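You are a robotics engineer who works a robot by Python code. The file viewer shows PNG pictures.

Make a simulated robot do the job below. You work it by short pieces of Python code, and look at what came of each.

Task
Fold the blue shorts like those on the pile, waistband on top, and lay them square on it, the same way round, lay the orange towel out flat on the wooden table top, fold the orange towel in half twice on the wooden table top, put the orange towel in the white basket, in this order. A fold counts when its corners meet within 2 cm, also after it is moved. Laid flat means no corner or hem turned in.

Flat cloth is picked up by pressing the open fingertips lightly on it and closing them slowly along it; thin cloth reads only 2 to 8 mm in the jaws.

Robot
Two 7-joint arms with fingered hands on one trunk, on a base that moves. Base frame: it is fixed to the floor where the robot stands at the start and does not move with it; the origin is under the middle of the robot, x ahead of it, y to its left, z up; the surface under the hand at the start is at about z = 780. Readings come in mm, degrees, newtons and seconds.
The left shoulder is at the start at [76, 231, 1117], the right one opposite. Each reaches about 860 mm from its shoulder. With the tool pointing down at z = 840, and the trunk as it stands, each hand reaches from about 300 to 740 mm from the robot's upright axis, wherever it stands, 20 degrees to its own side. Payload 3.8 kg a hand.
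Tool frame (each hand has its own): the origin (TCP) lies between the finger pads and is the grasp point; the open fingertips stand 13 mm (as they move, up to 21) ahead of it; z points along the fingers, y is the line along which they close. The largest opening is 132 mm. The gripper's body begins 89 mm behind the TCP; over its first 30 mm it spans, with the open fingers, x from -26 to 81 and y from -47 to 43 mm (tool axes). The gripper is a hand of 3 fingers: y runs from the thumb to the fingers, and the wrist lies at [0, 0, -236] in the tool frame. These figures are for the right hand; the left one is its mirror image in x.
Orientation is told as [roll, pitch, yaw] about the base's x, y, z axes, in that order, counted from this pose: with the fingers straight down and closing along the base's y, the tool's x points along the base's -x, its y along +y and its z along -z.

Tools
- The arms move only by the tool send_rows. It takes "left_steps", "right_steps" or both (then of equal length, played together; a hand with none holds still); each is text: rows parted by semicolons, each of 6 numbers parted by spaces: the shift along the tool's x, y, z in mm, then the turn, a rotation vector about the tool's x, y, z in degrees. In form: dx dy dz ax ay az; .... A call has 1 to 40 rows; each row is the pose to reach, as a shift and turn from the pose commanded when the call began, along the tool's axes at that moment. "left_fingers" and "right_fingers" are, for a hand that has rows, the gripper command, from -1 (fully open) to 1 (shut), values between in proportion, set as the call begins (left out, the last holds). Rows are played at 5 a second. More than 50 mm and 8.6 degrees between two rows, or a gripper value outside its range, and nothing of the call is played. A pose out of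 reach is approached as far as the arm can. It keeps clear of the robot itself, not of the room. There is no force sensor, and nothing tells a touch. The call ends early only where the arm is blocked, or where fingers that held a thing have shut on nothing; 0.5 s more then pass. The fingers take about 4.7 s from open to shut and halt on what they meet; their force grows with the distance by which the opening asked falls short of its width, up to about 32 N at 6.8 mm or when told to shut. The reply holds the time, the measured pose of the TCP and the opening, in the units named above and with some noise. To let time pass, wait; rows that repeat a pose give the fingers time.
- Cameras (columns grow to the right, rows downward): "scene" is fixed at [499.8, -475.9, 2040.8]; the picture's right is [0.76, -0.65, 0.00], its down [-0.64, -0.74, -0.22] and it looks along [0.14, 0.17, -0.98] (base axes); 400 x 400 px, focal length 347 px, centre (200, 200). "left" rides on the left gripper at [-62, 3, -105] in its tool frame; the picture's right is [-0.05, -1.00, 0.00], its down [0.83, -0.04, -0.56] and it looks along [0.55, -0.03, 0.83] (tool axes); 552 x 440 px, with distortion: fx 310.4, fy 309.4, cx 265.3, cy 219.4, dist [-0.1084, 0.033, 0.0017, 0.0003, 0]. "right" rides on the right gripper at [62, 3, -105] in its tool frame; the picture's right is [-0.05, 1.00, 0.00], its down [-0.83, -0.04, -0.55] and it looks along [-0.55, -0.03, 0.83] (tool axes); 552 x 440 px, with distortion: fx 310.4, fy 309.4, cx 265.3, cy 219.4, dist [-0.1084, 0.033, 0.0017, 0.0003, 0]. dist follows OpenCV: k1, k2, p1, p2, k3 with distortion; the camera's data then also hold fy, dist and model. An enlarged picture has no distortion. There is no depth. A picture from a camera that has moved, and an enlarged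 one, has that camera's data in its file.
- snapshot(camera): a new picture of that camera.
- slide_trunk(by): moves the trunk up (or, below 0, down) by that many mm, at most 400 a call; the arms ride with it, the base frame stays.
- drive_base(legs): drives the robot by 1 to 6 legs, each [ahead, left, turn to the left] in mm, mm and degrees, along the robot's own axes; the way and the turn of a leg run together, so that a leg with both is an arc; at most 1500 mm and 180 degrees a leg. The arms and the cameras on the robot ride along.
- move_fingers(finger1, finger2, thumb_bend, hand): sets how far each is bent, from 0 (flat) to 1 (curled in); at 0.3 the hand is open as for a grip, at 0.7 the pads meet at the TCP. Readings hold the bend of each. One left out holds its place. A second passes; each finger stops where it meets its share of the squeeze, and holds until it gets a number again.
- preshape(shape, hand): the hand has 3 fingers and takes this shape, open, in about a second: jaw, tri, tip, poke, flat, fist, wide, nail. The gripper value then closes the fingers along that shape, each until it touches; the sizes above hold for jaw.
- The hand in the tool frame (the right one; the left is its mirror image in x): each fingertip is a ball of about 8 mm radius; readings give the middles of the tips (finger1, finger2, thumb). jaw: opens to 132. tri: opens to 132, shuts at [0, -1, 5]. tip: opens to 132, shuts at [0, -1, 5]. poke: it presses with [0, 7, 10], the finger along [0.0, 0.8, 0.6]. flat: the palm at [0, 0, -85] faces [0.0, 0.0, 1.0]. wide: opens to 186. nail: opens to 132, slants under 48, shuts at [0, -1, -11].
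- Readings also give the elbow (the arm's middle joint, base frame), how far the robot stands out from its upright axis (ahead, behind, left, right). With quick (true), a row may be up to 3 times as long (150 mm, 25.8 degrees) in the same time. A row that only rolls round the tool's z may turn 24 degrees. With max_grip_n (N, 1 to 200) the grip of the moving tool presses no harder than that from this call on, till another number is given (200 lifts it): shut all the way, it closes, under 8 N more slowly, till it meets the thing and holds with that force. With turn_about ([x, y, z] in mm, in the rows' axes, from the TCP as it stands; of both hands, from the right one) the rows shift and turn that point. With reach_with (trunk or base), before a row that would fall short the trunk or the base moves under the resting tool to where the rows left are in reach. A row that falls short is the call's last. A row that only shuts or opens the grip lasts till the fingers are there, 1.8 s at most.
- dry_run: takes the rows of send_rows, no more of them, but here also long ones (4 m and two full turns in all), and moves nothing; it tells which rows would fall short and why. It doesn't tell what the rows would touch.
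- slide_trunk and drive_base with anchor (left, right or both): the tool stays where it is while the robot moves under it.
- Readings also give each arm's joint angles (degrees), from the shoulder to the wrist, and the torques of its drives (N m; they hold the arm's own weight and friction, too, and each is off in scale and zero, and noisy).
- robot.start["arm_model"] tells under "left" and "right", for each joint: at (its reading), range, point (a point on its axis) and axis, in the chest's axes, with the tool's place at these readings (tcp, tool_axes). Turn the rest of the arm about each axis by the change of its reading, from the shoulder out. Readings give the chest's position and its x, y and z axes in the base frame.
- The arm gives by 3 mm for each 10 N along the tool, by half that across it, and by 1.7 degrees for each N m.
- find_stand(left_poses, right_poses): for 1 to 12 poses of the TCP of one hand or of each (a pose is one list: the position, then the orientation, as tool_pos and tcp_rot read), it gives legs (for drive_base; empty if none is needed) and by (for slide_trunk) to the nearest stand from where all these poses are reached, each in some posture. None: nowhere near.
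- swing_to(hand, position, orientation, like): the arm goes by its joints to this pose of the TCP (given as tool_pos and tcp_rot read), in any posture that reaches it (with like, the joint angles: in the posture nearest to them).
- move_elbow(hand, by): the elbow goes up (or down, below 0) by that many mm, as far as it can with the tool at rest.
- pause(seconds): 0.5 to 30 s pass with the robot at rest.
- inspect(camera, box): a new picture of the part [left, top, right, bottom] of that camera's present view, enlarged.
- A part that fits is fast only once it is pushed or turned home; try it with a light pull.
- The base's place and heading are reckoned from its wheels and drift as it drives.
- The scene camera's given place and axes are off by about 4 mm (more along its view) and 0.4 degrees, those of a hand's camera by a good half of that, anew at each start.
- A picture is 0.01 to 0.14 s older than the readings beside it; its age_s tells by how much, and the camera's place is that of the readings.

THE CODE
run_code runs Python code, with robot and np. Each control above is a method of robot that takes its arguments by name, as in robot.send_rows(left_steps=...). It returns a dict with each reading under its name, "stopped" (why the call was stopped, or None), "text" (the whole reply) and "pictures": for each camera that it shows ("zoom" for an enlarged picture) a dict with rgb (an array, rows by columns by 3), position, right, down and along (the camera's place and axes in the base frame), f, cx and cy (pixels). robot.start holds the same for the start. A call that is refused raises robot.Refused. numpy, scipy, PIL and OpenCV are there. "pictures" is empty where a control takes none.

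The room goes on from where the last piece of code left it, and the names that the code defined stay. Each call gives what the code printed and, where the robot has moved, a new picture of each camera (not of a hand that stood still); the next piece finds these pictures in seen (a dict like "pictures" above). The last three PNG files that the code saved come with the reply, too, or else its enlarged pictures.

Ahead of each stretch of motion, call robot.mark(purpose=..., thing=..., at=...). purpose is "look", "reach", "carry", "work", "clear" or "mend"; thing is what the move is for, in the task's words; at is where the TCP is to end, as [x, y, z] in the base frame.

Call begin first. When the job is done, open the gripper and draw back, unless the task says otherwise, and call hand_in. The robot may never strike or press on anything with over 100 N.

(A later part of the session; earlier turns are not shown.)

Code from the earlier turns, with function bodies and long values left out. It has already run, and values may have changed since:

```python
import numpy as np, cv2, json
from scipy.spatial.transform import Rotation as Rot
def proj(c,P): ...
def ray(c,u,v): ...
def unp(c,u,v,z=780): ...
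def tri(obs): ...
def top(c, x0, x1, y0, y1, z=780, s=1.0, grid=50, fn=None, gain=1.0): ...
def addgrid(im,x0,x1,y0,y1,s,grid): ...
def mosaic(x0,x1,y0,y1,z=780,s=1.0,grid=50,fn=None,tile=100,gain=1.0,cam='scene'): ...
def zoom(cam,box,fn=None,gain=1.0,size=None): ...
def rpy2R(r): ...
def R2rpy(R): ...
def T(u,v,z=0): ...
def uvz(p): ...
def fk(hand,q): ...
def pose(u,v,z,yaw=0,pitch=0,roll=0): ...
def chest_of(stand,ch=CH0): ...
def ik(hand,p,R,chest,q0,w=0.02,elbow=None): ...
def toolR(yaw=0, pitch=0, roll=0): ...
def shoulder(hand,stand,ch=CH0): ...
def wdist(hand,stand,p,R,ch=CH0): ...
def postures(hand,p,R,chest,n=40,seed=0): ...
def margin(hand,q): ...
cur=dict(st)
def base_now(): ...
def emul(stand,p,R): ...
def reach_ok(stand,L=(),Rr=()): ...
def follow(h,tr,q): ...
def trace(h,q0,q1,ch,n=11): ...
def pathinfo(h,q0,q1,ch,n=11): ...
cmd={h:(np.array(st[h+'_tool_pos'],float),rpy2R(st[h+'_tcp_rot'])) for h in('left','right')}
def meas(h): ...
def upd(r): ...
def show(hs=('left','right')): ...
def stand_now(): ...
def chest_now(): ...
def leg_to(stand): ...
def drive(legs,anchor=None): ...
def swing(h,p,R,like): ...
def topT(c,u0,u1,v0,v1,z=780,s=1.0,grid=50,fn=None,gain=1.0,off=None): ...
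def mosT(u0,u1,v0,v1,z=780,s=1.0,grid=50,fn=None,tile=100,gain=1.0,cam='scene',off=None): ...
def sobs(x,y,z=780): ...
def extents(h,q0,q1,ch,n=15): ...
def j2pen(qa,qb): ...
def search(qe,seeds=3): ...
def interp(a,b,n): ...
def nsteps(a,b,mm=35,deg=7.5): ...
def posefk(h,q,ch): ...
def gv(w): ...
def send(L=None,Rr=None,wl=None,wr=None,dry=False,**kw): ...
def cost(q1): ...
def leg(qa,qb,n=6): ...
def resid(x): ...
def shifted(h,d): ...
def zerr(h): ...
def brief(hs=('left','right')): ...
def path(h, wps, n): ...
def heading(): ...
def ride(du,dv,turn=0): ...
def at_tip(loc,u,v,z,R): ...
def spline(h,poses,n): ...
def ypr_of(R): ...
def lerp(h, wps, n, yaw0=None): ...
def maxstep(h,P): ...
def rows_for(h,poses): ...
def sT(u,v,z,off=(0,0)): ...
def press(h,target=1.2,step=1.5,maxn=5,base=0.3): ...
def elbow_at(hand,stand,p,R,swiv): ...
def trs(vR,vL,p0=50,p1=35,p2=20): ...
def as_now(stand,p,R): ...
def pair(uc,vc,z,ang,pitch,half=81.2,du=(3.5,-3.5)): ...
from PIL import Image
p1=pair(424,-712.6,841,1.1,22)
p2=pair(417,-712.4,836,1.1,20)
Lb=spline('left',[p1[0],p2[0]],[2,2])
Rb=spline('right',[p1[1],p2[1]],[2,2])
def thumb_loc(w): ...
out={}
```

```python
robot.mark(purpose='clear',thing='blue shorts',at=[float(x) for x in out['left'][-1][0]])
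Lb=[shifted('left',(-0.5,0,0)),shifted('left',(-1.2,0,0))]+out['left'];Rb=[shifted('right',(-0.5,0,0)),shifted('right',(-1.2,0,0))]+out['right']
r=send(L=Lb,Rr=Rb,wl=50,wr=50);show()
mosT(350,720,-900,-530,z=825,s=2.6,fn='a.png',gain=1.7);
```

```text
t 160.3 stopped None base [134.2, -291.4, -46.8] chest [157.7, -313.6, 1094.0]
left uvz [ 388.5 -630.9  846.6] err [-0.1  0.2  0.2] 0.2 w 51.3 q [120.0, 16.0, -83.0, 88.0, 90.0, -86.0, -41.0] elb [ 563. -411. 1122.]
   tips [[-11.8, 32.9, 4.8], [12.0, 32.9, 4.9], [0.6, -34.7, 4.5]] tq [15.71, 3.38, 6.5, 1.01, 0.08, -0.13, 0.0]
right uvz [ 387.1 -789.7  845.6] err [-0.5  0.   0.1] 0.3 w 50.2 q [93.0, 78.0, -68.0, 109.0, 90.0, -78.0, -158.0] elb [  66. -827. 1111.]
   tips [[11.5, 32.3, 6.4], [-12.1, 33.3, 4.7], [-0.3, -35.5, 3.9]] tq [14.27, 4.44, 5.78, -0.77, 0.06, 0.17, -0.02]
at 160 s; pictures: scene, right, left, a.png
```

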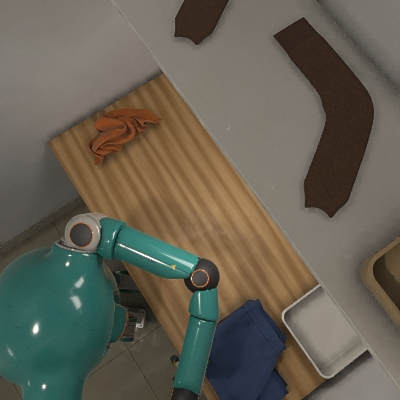

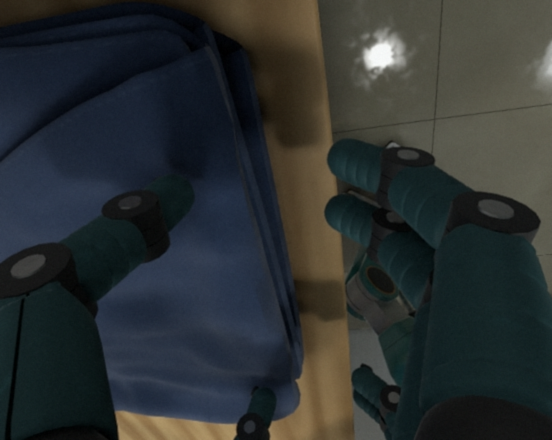

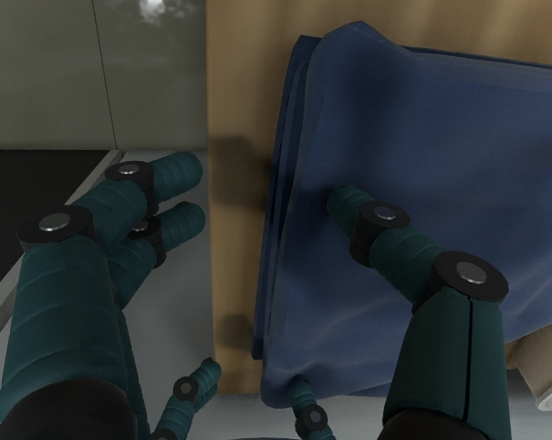

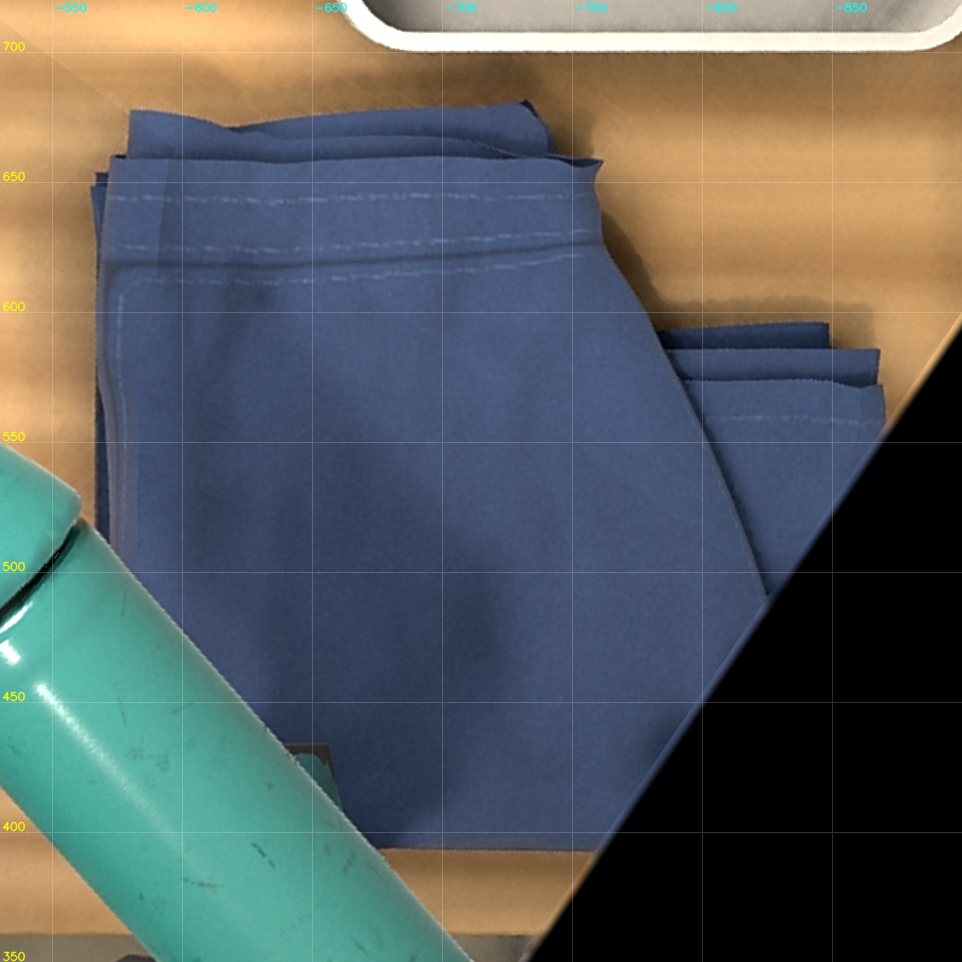

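```python
def tiltR(yaw,tilt,side=0):
    # tilt: fingers point toward the thumb's side
    return Rot.from_euler('z',yaw-90,degrees=True).as_matrix()@toolR(90,tilt,side)
def pred(h,P):
    ch=chest_now();o=follow(h,[(ch,p,R) for p,R in P],np.array(cur[h+'_joint angles'],float))
    for (q,e,pts),(p,R) in list(zip(o,P))[::max(1,len(P)//6)]+[(o[-1],P[-1])]:
        print(h,uvz(p).round(),q.round(),round(e,1),'elb',uvz(pts[3]).round())
Lb=spline('left',[(T(400,-628,885),toolR(88,6,0)),(T(600,-575,900),toolR(62,3,0)),(T(715,-562,870),toolR(48,0,0)),(T(738,-562,828),toolR(46,0,0))],[2,6,4,2])
Rb=spline('right',[(T(398,-790,885),toolR(84,8,0)),(T(520,-785,905),tiltR(112,25)),(T(625,-785,885),tiltR(135,35))],[2,6,6])
print(maxstep('left',Lb),maxstep('right',Rb))
pred('left',Lb);pred('right',Rb)
send(L=Lb,Rr=Rb,dry=True);
```

```text
(np.float64(42.8), np.float64(4.4)) (np.float64(24.6), np.float64(5.4))
left [ 392. -630.  870.] [122.  17. -81.  89.  92. -88. -43.] 0.0 elb [ 565. -408. 1136.]
left [ 417. -623.  890.] [122.  22. -79.  91.  93. -89. -51.] 0.0 elb [ 584. -393. 1145.]
left [ 483. -602.  896.] [120.  32. -79.  94.  94. -89. -67.] 0.0 elb [ 626. -350. 1146.]
left [ 565. -581.  900.] [117.  42. -78.  93.  94. -89. -87.] 0.0 elb [ 659. -302. 1144.]
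left [ 632. -571.  898.] [ 114.   47.  -78.   87.   94.  -89. -106.] 0.0 elb [ 673. -276. 1138.]
left [ 694. -564.  881.] [ 112.   48.  -78.   77.   94.  -88. -125.] 0.0 elb [ 679. -265. 1126.]
left [ 729. -561.  852.] [ 109.   47.  -78.   69.   94.  -86. -137.] 0.0 elb [ 679. -267. 1109.]
left [ 738. -562.  828.] [ 107.   46.  -79.   66.   93.  -84. -140.] 0.0 elb [ 678. -271. 1096.]
right [ 391. -790.  870.] [  95.   79.  -67.  110.   92.  -80. -160.] 0.0 elb [  66. -826. 1120.]
right [ 410. -790.  891.] [  96.   79.  -65.  108.   94.  -79. -167.] 0.0 elb [  68. -826. 1124.]
right [ 451. -788.  900.] [  96.   75.  -63.  108.   90.  -75. -169.] 25.6 elb [  88. -826. 1117.]
right [ 499. -786.  904.] [ 113.   74.  -87.  108.   90.  -58. -169.] 58.0 elb [ 113. -818. 1164.]
right [ 539. -785.  904.] [ 132.   68. -114.  108.   90.  -35. -169.] 86.9 elb [ 144. -797. 1219.]
right [ 575. -784.  900.] [ 144.   57. -139.  106.   90.   -9. -169.] 112.0 elb [ 192. -761. 1264.]
right [ 609. -785.  891.] [ 134.   41. -144.   58.    9.   54.  -88.] 0.1 elb [ 272. -738. 1209.]
right [ 625. -785.  885.] [ 129.   38. -141.   47.    9.   60.  -91.] 0.0 elb [ 288. -736. 1179.]
right hand would fall short: row 5, 6, 7, 8, 9, 10, 11, 12, 13, 14 (row 5: joint 7 at its end (1 is at the shoulder); short by 20.0 mm and 5.0 degrees; another posture of the arm reaches the last pose; with reach_with the robot looks for a place from which the rows are in reach)
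left fingertips at the last pose, as now bent (base frame): [[658.0, -609.0, 823.0], [639.0, -624.0, 823.0], [692.0, -669.0, 824.0]]
right fingertips at the last pose, as now bent (base frame): [[520.0, -875.0, 861.0], [505.0, -857.0, 862.0], [556.0, -832.0, 902.0]]
at 160 s; pictures: scene
```

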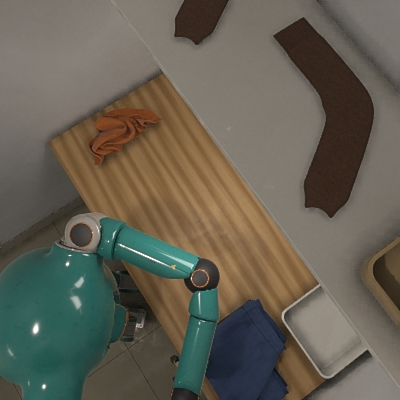

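```python
Rb=spline('right',[(T(398,-790,885),toolR(76,7,0)),(T(500,-790,905),toolR(32,12,10)),(T(600,-785,890),tiltR(-20,-30,0))],[2,6,6])
print(np.round(ypr_of(Rb[-1][1]),1),uvz(Rb[-1][1][:,2]).round(2))
print(maxstep('right',Rb))
pred('right',Rb)
Rb2=spline('right',[(T(398,-790,885),toolR(76,7,0)),(T(500,-790,905),toolR(38,12,10)),(T(600,-785,890),toolR(0,15,25))],[2,6,6])
print(maxstep('right',Rb2))
pred('right',Rb2)
```

```text
[-17.5   9.8  28.5] [ 0.17  0.47 -0.87]
(np.float64(24.4), np.float64(9.3))
right [ 392. -790.  870.] [  95.   79.  -67.  109.   92.  -80. -156.] 0.0 elb [  68. -826. 1120.]
right [ 408. -790.  891.] [  97.   77.  -66.  105.   95.  -82. -148.] 0.0 elb [  81. -826. 1124.]
right [ 442. -791.  900.] [  99.   72.  -65.   97.   98.  -83. -136.] 0.0 elb [ 108. -825. 1120.]
right [ 482. -790.  904.] [ 101.   66.  -65.   88.  100.  -82. -124.] 0.0 elb [ 140. -820. 1115.]
right [ 517. -789.  905.] [ 103.   60.  -66.   77.  103.  -84. -113.] 0.0 elb [ 177. -810. 1109.]
right [ 550. -788.  902.] [ 105.   51.  -67.   59.  108.  -88. -104.] 0.0 elb [ 224. -791. 1103.]
right [ 583. -786.  895.] [107.  40. -67.  37. 111. -92. -98.] 0.0 elb [ 277. -757. 1096.]
right [ 600. -785.  890.] [ 111.   28.  -67.   13.  112.  -96. -101.] 0.5 elb [ 324. -710. 1098.]
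(np.float64(24.4), np.float64(7.3))
right [ 392. -790.  870.] [  95.   79.  -67.  109.   92.  -80. -156.] 0.0 elb [  68. -826. 1120.]
right [ 408. -790.  891.] [  97.   77.  -66.  105.   95.  -82. -148.] 0.0 elb [  80. -826. 1124.]
right [ 442. -791.  900.] [  99.   72.  -65.   97.   98.  -83. -139.] 0.0 elb [ 108. -825. 1120.]
right [ 482. -790.  904.] [ 101.   66.  -65.   88.  100.  -82. -129.] 0.0 elb [ 139. -820. 1114.]
right [ 517. -789.  905.] [ 102.   61.  -65.   78.  103.  -82. -120.] 0.0 elb [ 171. -812. 1108.]
right [ 550. -788.  902.] [ 103.   54.  -65.   65.  106.  -84. -113.] 0.0 elb [ 208. -799. 1100.]
right [ 583. -786.  895.] [ 104.   46.  -65.   51.  110.  -84. -107.] 0.0 elb [ 244. -780. 1092.]
right [ 600. -785.  890.] [ 105.   42.  -65.   43.  111.  -85. -104.] 0.0 elb [ 263. -767. 1087.]
at 160 s; pictures: none, as the robot has not moved
```

```python
Rb=spline('right',[(T(398,-790,885),toolR(76,7,0)),(T(490,-795,900),toolR(38,12,8)),(T(585,-800,875),toolR(0,18,18))],[2,6,6])
pred('right',Rb)
robot.mark(purpose='reach',thing='blue shorts',at=[float(x) for x in Rb[-1][0]])
r=send(L=Lb,Rr=Rb,wl=110,wr=110);show()
mosT(350,720,-900,-530,z=825,s=2.6,fn='a.png',gain=1.7);
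```

```text
right [ 392. -790.  870.] [  95.   79.  -67.  109.   92.  -80. -156.] 0.0 elb [  68. -826. 1120.]
right [ 408. -790.  890.] [  97.   77.  -66.  106.   95.  -82. -148.] 0.0 elb [  79. -826. 1124.]
right [ 438. -792.  896.] [  99.   73.  -65.   99.   97.  -82. -138.] 0.0 elb [ 103. -825. 1120.]
right [ 473. -794.  900.] [ 100.   68.  -65.   91.   98.  -81. -128.] 0.0 elb [ 130. -822. 1114.]
right [ 506. -796.  899.] [ 101.   63.  -65.   83.  100.  -81. -119.] 0.0 elb [ 156. -816. 1108.]
right [ 537. -798.  893.] [ 101.   58.  -65.   73.  103.  -80. -111.] 0.0 elb [ 184. -808. 1099.]
right [ 569. -799.  882.] [ 101.   52.  -65.   63.  105.  -78. -103.] 0.0 elb [ 210. -797. 1088.]
right [ 585. -800.  875.] [101.  50. -65.  58. 106. -77. -99.] 0.0 elb [ 224. -790. 1082.]
t 163.5 stopped None base [134.3, -291.4, -46.8] chest [157.6, -313.5, 1094.1]
left uvz [ 737.4 -561.6  827.8] err [-0.6  0.4 -0.2] 0.3 w 108.8 q [106.0, 46.0, -78.0, 66.0, 92.0, -84.0, -140.0] elb [ 677. -271. 1093.]
   tips [[-12.1, 62.3, 6.4], [12.8, 62.9, 4.6], [0.2, -64.2, 3.8]] tq [18.05, 4.26, 5.78, 1.29, -0.14, 0.02, 0.09]
right uvz [ 584.8 -800.1  875.3] err [-0.2 -0.1  0.3] 0.3 w 108.2 q [101.0, 49.0, -65.0, 58.0, 105.0, -77.0, -99.0] elb [ 224. -791. 1082.]
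   tips [[12.0, 62.6, 4.7], [-11.9, 62.9, 4.2], [0.9, -63.5, 4.1]] tq [20.16, 4.85, 4.99, 0.32, 0.21, 0.33, 0.02]
at 163 s; pictures: scene, right, left, a.png
```

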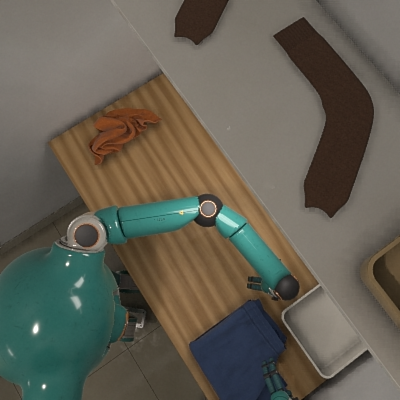

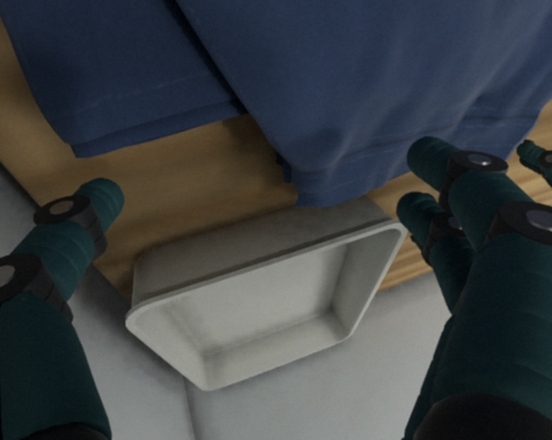

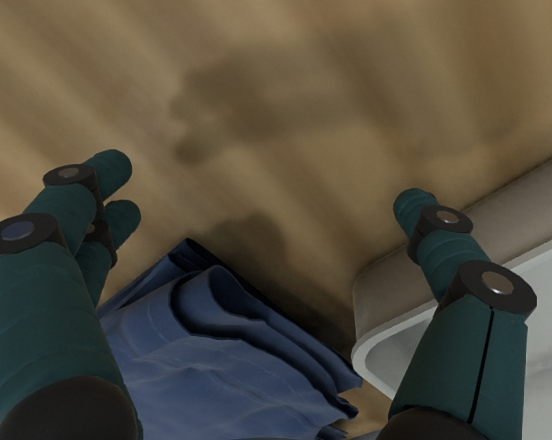

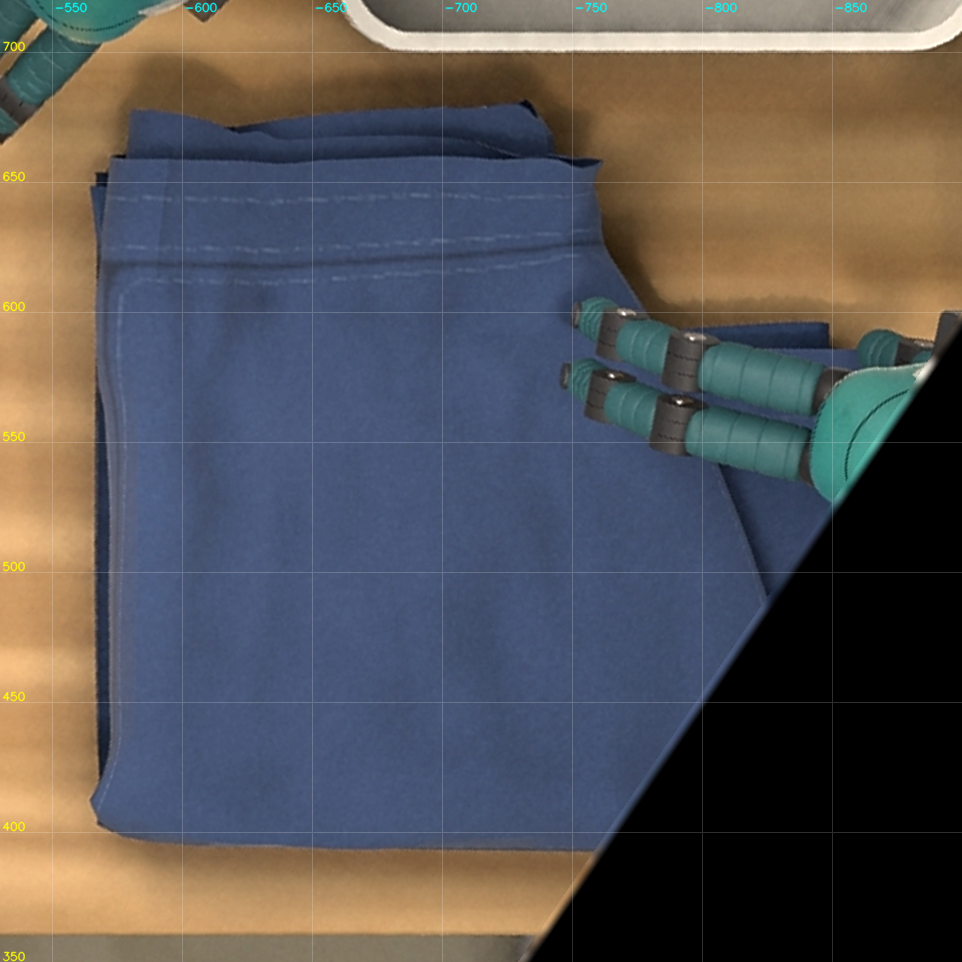

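```python
zl=zoom('left',[140,225,390,440])
im=Image.fromarray(np.clip(zl['rgb']*2.2,0,255).astype(np.uint8));im=im.resize((im.width*2,im.height*2),Image.BICUBIC);im.save('l.png')
zl2=zoom('left',[280,340,390,440])
im=Image.fromarray(np.clip(zl2['rgb']*2.4,0,255).astype(np.uint8));im=im.resize((im.width*2,im.height*2),Image.BICUBIC);im.save('l2.png')
zr=zoom('right',[240,110,370,230])
im=Image.fromarray(np.clip(zr['rgb']*2.2,0,255).astype(np.uint8));im=im.resize((im.width*2,im.height*2),Image.BICUBIC);im.save('r.png')
print(zl['rgb'].shape,zl2['rgb'].shape,zr['rgb'].shape)
```

```text
(443, 552, 3) (443, 552, 3) (443, 552, 3)
at 163 s; pictures: l.png, l2.png, r.png
```

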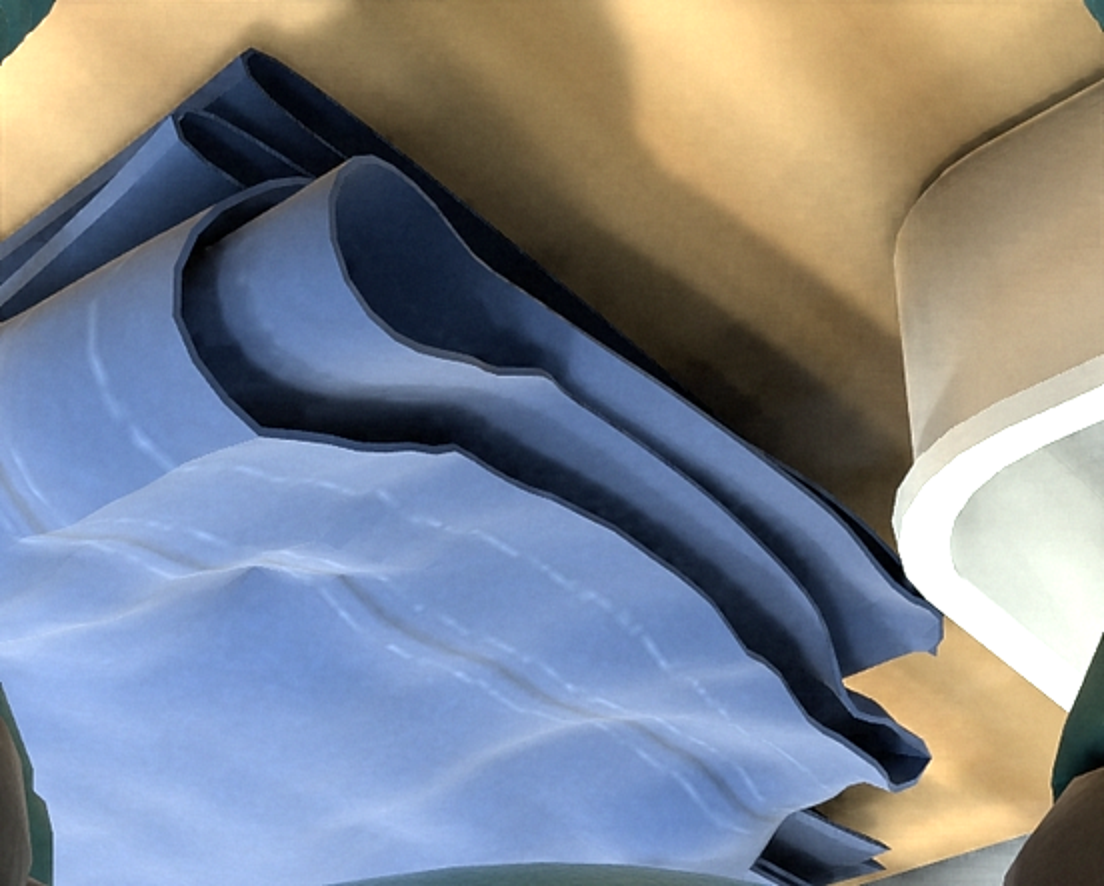

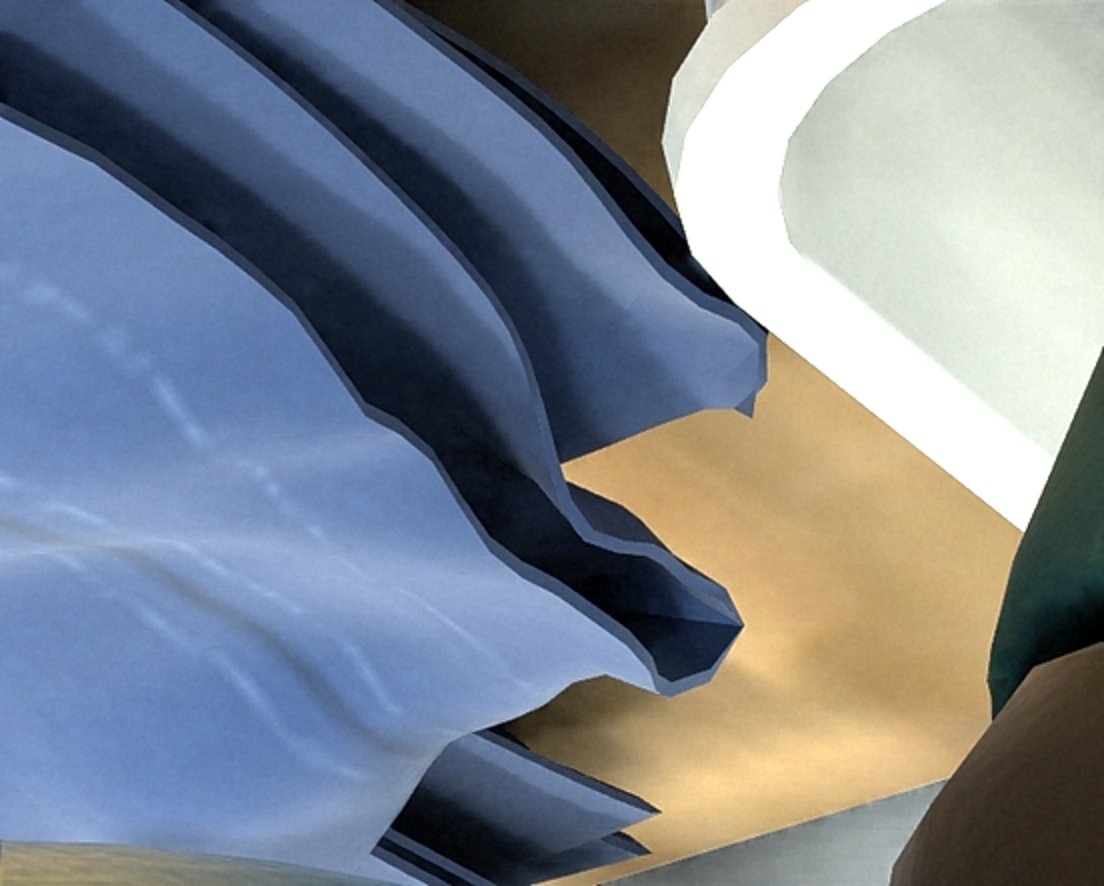

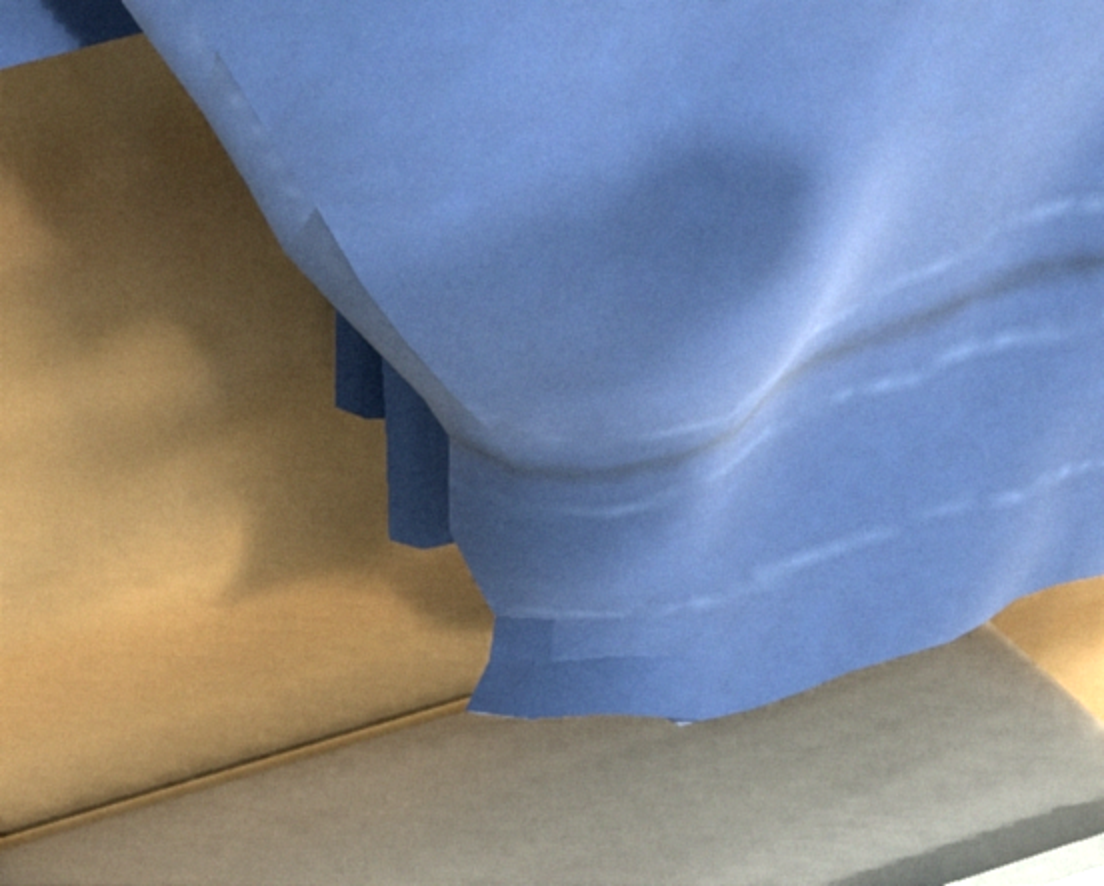

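```python
sc=robot.snapshot(camera='scene')['pictures']['scene']
def tt(name,obs):
    P,res=tri(obs);print(name,uvz(P).round(1),np.round(res,1));return uvz(P)
for off in [(9,2),(5,2)]:
    print(off)
    tt('top tip',[(zl2,371,313),sT(658,-761,825,off)])
    tt('low tip a',[(zl2,382,168),sT(681,-731,825,off)])
    tt('low tip b',[(zl2,376,207),sT(678,-736,825,off)])
    tt('inner loop left',[(zl,170,88),sT(677,-580,825,off)])
    tt('outer loop left',[(zl,89,150),sT(660,-573,825,off)])
    tt('outer loop top',[(zl,129,218),sT(659,-594,825,off)])
    tt('pile top corner',[(zl,87,58),sT(648,-565,825,off)])
    tt('pile low corner',[(zl,124,25),sT(653,-567,825,off)])
tt('top tip R',[(zr,235,356),sT(658,-761,825,(2,2))])
tt('top tip RL',[(zr,235,356),(zl2,371,313)])
# edge profiles on the planes u=const
def on_u(c,px,py,u0):
    d=ray(c,px,py);o=uvz(c['position']);dd=uvz(c['position']+d)-o;return (o+dd*(u0-o[0])/dd[0]).round(0).tolist()
print('L1',[on_u(zl,x/2,y/2,666) for x,y in [(178,300),(258,436),(455,450),(610,530),(750,655),(820,730),(890,785)]])
print('L2',[on_u(zl,x/2,y/2,u) for x,y,u in [(335,210,684),(410,345,682),(545,375,676),(700,490,675),(820,610,674),(845,705,668)]])
print('L3',[on_u(zl,x/2,y/2,u) for x,y,u in [(365,160,684),(480,260,681),(640,370,681),(800,480,685),(900,590,686),(940,620,687)]])
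mosT(610,700,-790,-690,z=825,s=9,fn='a.png',gain=2.2,tile=40,grid=10);
```

```text
(9, 2)
top tip [ 666.  -759.3  821.2] [1.5 1.5]
low tip a [ 689.1 -730.8  813.1] [2.5 2.5]
low tip b [ 685.1 -734.4  817.4] [3.1 3.1]
inner loop left [ 686.6 -578.6  817.2] [0.6 0.6]
outer loop left [ 668.5 -570.6  832.4] [0.5 0.5]
outer loop top [ 666.3 -589.1  840.8] [0.7 0.7]
pile top corner [ 659.2 -566.1  795.5] [0.6 0.6]
pile low corner [ 665.7 -570.3  780.4] [0.3 0.3]
(5, 2)
top tip [ 663.6 -760.6  819.8] [0.2 0.2]
low tip a [ 686.7 -732.1  811.5] [0.8 0.8]
low tip b [ 682.7 -735.7  815.9] [1.4 1.4]
inner loop left [ 683.3 -579.9  813.4] [0.3 0.3]
outer loop left [ 665.  -571.6  829.3] [1.1 1.1]
outer loop top [ 662.9 -590.3  838.3] [0.2 0.2]
pile top corner [ 655.7 -567.1  791.5] [0.1 0.1]
pile low corner [ 662.2 -571.4  775.8] [0.2 0.2]
top tip R [ 661.2 -761.9  820.1] [1.6 1.6]
top tip RL [ 663.2 -762.5  819.3] [0.3 0.3]
L1 [[666.0, -572.0, 830.0], [666.0, -588.0, 841.0], [666.0, -622.0, 825.0], [666.0, -658.0, 821.0], [666.0, -695.0, 826.0], [666.0, -715.0, 831.0], [666.0, -737.0, 833.0]]
L2 [[684.0, -580.0, 820.0], [682.0, -597.0, 830.0], [676.0, -630.0, 812.0], [675.0, -672.0, 811.0], [674.0, -708.0, 816.0], [668.0, -722.0, 825.0]]
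L3 [[684.0, -583.0, 808.0], [681.0, -610.0, 806.0], [681.0, -648.0, 803.0], [685.0, -689.0, 804.0], [686.0, -717.0, 813.0], [687.0, -728.0, 814.0]]
at 163 s; pictures: a.png
```

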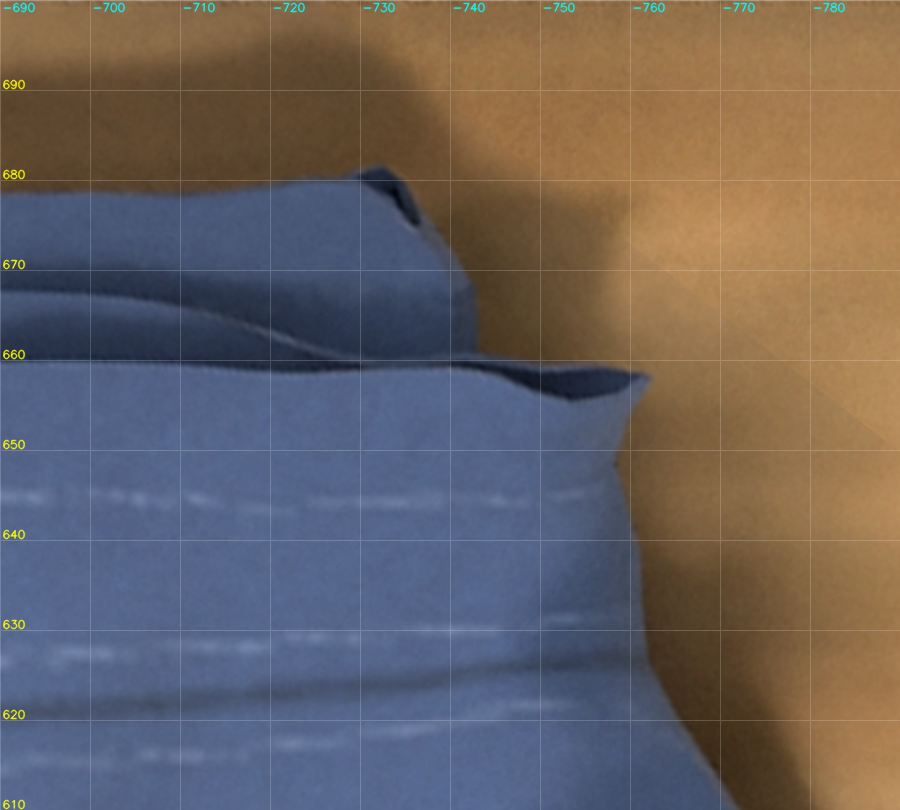

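```python
for off in [(5,2),(3,2)]:
    tt('kink',[(zr,225,218),sT(627,-762,825,off)])
    tt('stitch',[(zr,246.5,308),sT(646,-758.5,825,off)])
    tt('tip',[(zr,235,356),sT(658,-762,825,off)])
tt('kink RL',[(zr,225,218),(zl2,222,371)])
tt('stitch RL',[(zr,246.5,308),(zl2,283,343)])
# seam line of waistband base, left cam vs scene
def on_line(c,px,py,fu):
    best=None
    for z in np.arange(790,860,0.5):
        p=uvz(unp(c,px,py,z));e=abs(p[0]-fu(p[1]))
        if best is None or e<best[0]: best=(e,p)
    return best[1].round(0).tolist()
fu=lambda v: 5+np.interp(-v,[580,640,700,760],[618,618,621,627])
print([on_line(zl,x/2,y/2,fu) for x,y in [(100,538),(180,572),(260,562),(345,580),(420,640),(560,705),(650,735),(720,795),(760,822)]])
for p in [(195,272),(168,204)]:
    print([uvz(unp(zr,*p,z)).round().tolist() for z in (785,790,800,810)])
print(cmd['right'][1].round(2))
```

```text
kink [ 632.4 -763.   813. ] [0.5 0.5]
stitch [ 651.9 -759.3  817.5] [0.7 0.7]
tip [ 663.7 -762.1  818.9] [0.4 0.4]
kink [ 630.7 -763.2  814.3] [0.1 0.1]
stitch [ 650.2 -759.4  818.6] [1.2 1.2]
tip [ 661.9 -762.3  820. ] [0.9 0.9]
kink RL [ 626.  -765.2  819. ] [0.1 0.1]
stitch RL [ 645.6 -760.7  821.3] [2. 2.]
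[[623.0, -594.0, 834.0], [623.0, -609.0, 833.0], [623.0, -622.0, 826.0], [623.0, -640.0, 821.0], [624.0, -658.0, 824.0], [626.0, -692.0, 823.0], [627.0, -717.0, 820.0], [629.0, -736.0, 825.0], [630.0, -748.0, 826.0]]
[[673.0, -758.0, 785.0], [668.0, -760.0, 790.0], [657.0, -764.0, 800.0], [647.0, -767.0, 810.0]]
[[651.0, -764.0, 785.0], [646.0, -766.0, 790.0], [637.0, -769.0, 800.0], [628.0, -772.0, 810.0]]
[[-0.93  0.11  0.34]
 [ 0.2   0.94  0.26]
 [-0.29  0.31 -0.9 ]]
at 163 s; pictures: none, as the robot has not moved
```

```python
def thl(w): return np.array([0.4,-(w/2+8.8),4.3])
Rp=toolR(0,22,29)
pre=at_tip(thl(70),646,-780,809,Rp)
mid=at_tip(thl(90),636,-812,842,toolR(0,20,24))
Rb=spline('right',[mid,pre],[4,4])
print(uvz(pre[0]).round(),uvz(pre[0]-236*Rp[:,2]).round(),maxstep('right',Rb))
for p,R in Rb: print(uvz(p).round(),'wrist',uvz(p-236*R[:,2]).round(),'thumb',uvz(p+R@thl(90)).round())
pred('right',Rb)
send(Rr=Rb,dry=True);
```

```text
[ 645. -744.  834.] [ 556. -850. 1025.] (np.float64(19.8), np.float64(1.6))
[ 602. -790.  874.] wrist [ 527. -864. 1085.] thumb [ 603. -839.  852.]
[ 617. -780.  873.] wrist [ 540. -860. 1081.] thumb [ 618. -829.  850.]
[ 628. -772.  871.] wrist [ 549. -857. 1076.] thumb [ 629. -820.  846.]
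[ 635. -765.  868.] wrist [ 554. -855. 1070.] thumb [ 636. -812.  842.]
[ 639. -758.  863.] wrist [ 556. -853. 1063.] thumb [ 640. -805.  836.]
[ 642. -753.  855.] wrist [ 558. -851. 1052.] thumb [ 643. -799.  827.]
[ 644. -748.  845.] wrist [ 558. -850. 1040.] thumb [ 645. -793.  816.]
[ 645. -744.  834.] wrist [ 556. -850. 1025.] thumb [ 646. -789.  804.]
right [ 602. -790.  874.] [102.  46. -65.  54. 106. -77. -99.] 0.0 elb [ 240. -781. 1079.]
right [ 617. -780.  873.] [ 102.   43.  -64.   50.  107.  -77. -100.] 0.0 elb [ 254. -772. 1076.]
right [ 628. -772.  871.] [ 103.   41.  -64.   47.  107.  -77. -101.] 0.0 elb [ 265. -764. 1073.]
right [ 635. -765.  868.] [ 102.   39.  -63.   45.  108.  -77. -102.] 0.0 elb [ 271. -759. 1070.]
right [ 639. -758.  863.] [ 102.   39.  -63.   45.  109.  -76. -102.] 0.0 elb [ 273. -757. 1065.]
right [ 642. -753.  855.] [ 101.   38.  -62.   44.  109.  -75. -102.] 0.0 elb [ 274. -755. 1059.]
right [ 644. -748.  845.] [ 100.   37.  -62.   44.  110.  -74. -103.] 0.0 elb [ 275. -753. 1052.]
right [ 645. -744.  834.] [  98.   37.  -61.   43.  110.  -73. -103.] 0.0 elb [ 274. -752. 1044.]
right [ 645. -744.  834.] [  98.   37.  -61.   43.  110.  -73. -103.] 0.0 elb [ 274. -752. 1044.]
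every row is in reach
right fingertips at the last pose, as now bent (base frame): [[553.0, -752.0, 856.0], [575.0, -759.0, 864.0], [551.0, -866.0, 800.0]]
at 163 s; pictures: scene
```

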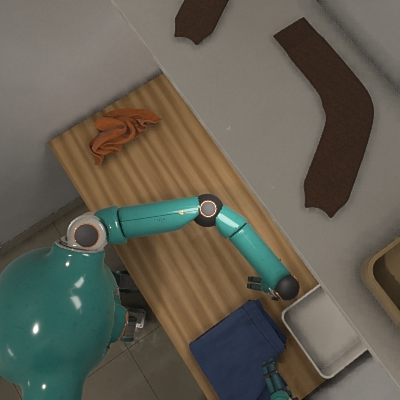

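```python
robot.mark(purpose='reach',thing='blue shorts',at=[float(x) for x in pre[0]])
r=send(Rr=Rb,wr=70);show(('right',))
def big(cam,box,fn,gain=2.2,k=2):
    z=zoom(cam,box);im=Image.fromarray(np.clip(z['rgb']*float(gain),0,255).astype(np.uint8));im.resize((int(im.width*k),int(im.height*k)),Image.BICUBIC).save(fn);return z
zr=big('right',[110,110,330,290],'r.png')
zl2=big('left',[270,330,400,440],'l2.png')
```

```text
t 165.4 stopped None base [134.2, -291.4, -46.8] chest [157.2, -313.8, 1095.1]
right uvz [ 644.1 -744.2  834.1] err [-0.7 -0.5  0.2] 0.3 w 69.5 q [98.0, 37.0, -62.0, 44.0, 110.0, -73.0, -104.0] elb [ 273. -754. 1045.]
   tips [[11.1, 42.8, 5.0], [-12.5, 43.7, 5.2], [0.0, -43.2, 4.0]] tq [21.94, 4.01, 3.96, 0.71, 0.35, 0.21, 0.0]
at 165 s; pictures: scene, right, r.png, l2.png
```

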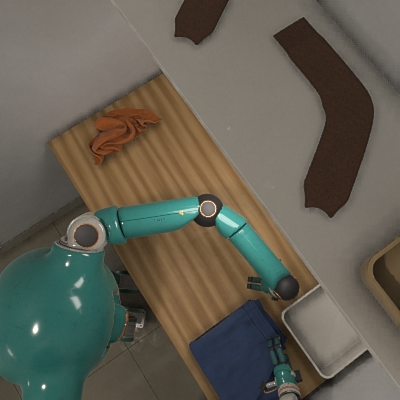

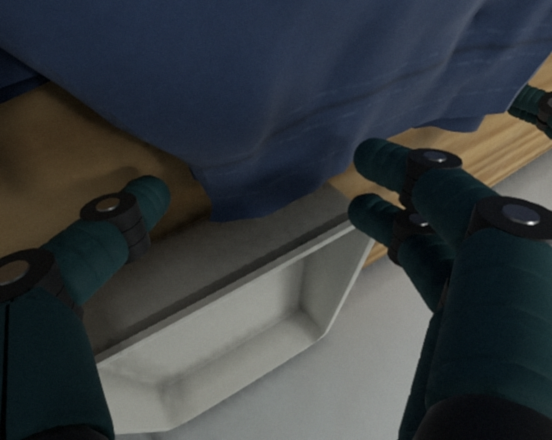

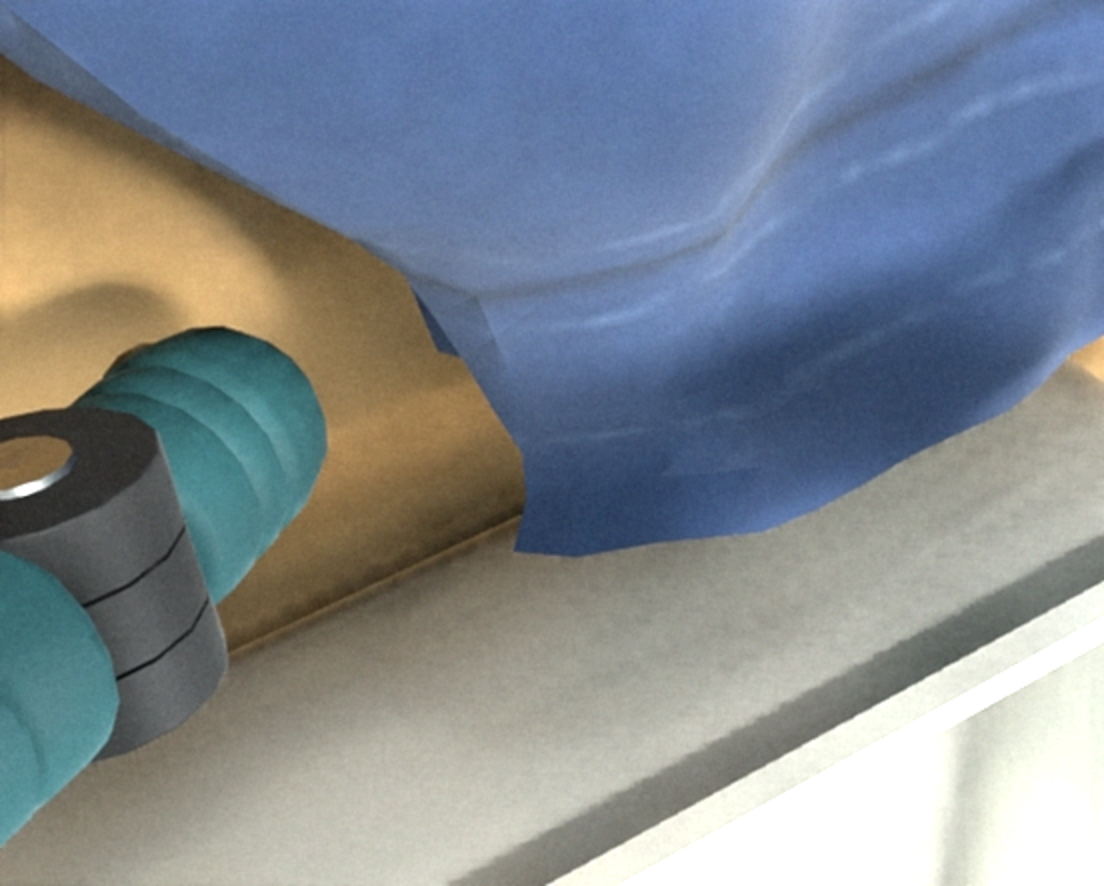

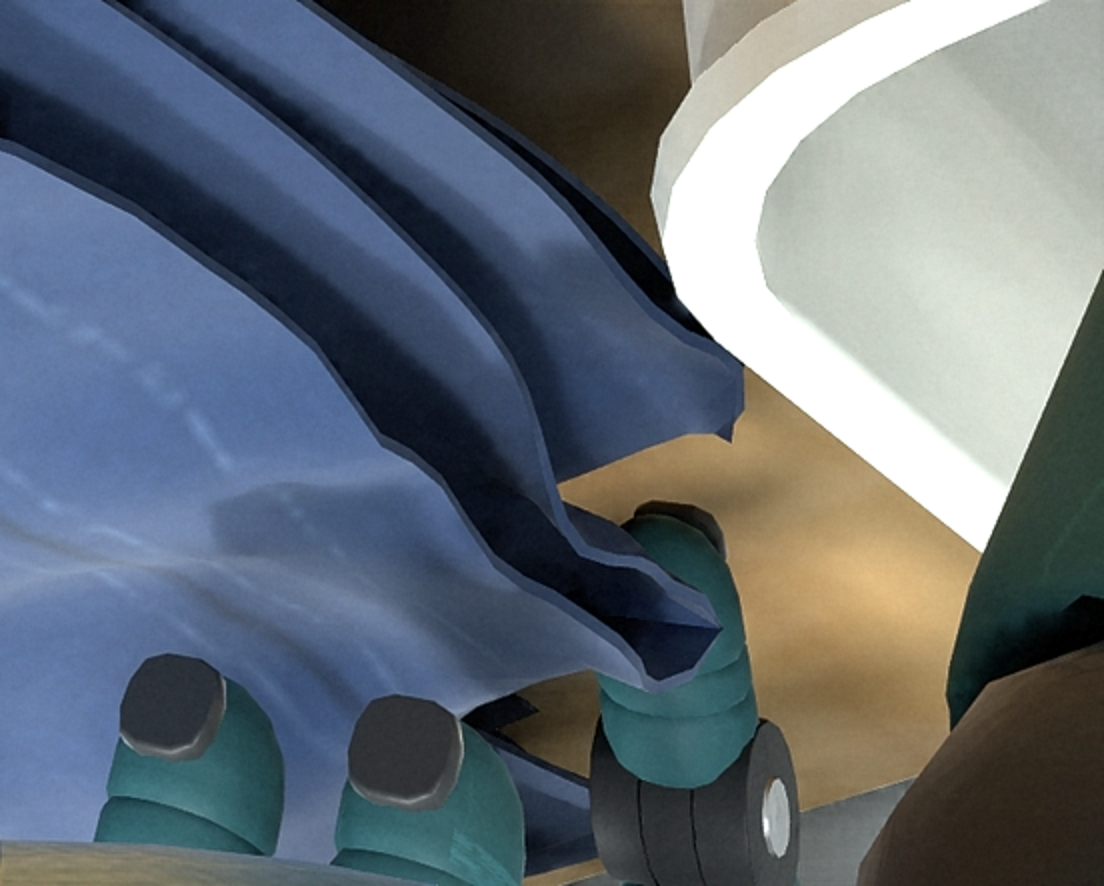

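```python
p,R=meas('right')
for t in cur['right_fingertips']:
    P=p+R@np.array(t);print(uvz(P).round(1),(proj(zl2,P)*2).round(),(proj(zr,P)*2).round())
W=[at_tip(thl(70),645,-768,805.5,Rp),at_tip(thl(70),645,-755,805.5,Rp),at_tip(thl(70),645,-749,814,toolR(0,23,28)),at_tip(thl(70),645,-742,828,toolR(0,25,25))]
Rb=spline('right',W,[2,2,2,2])
robot.mark(purpose='reach',thing='blue shorts',at=[float(x) for x in Rb[-1][0]])
r=send(Rr=Rb);show(('right',))
zr=big('right',[110,110,330,290],'r.png')
zl2=big('left',[250,300,400,440],'l2.png')
```

```text
[ 635.6 -702.4  846.9] [187. 831.] [1297.  284.]
[ 657.5 -705.8  855. ] [422. 884.] [1269.  527.]
[ 645.7 -780.3  810.1] [651. 656.] [271. 456.]
t 167.4 stopped None base [134.2, -291.4, -46.8] chest [157.1, -313.4, 1095.7]
right uvz [ 642.4 -705.   849.7] err [-1.1 -1.  -0.5] 0.3 w 69.2 q [98.0, 43.0, -65.0, 65.0, 106.0, -64.0, -89.0] elb [ 245. -774. 1054.]
   tips [[11.1, 42.8, 5.0], [-12.5, 43.7, 5.2], [0.0, -43.2, 4.0]] tq [20.46, 4.36, 5.61, 0.83, 0.44, 0.34, -0.02]
at 168 s; pictures: scene, right, r.png, l2.png
```

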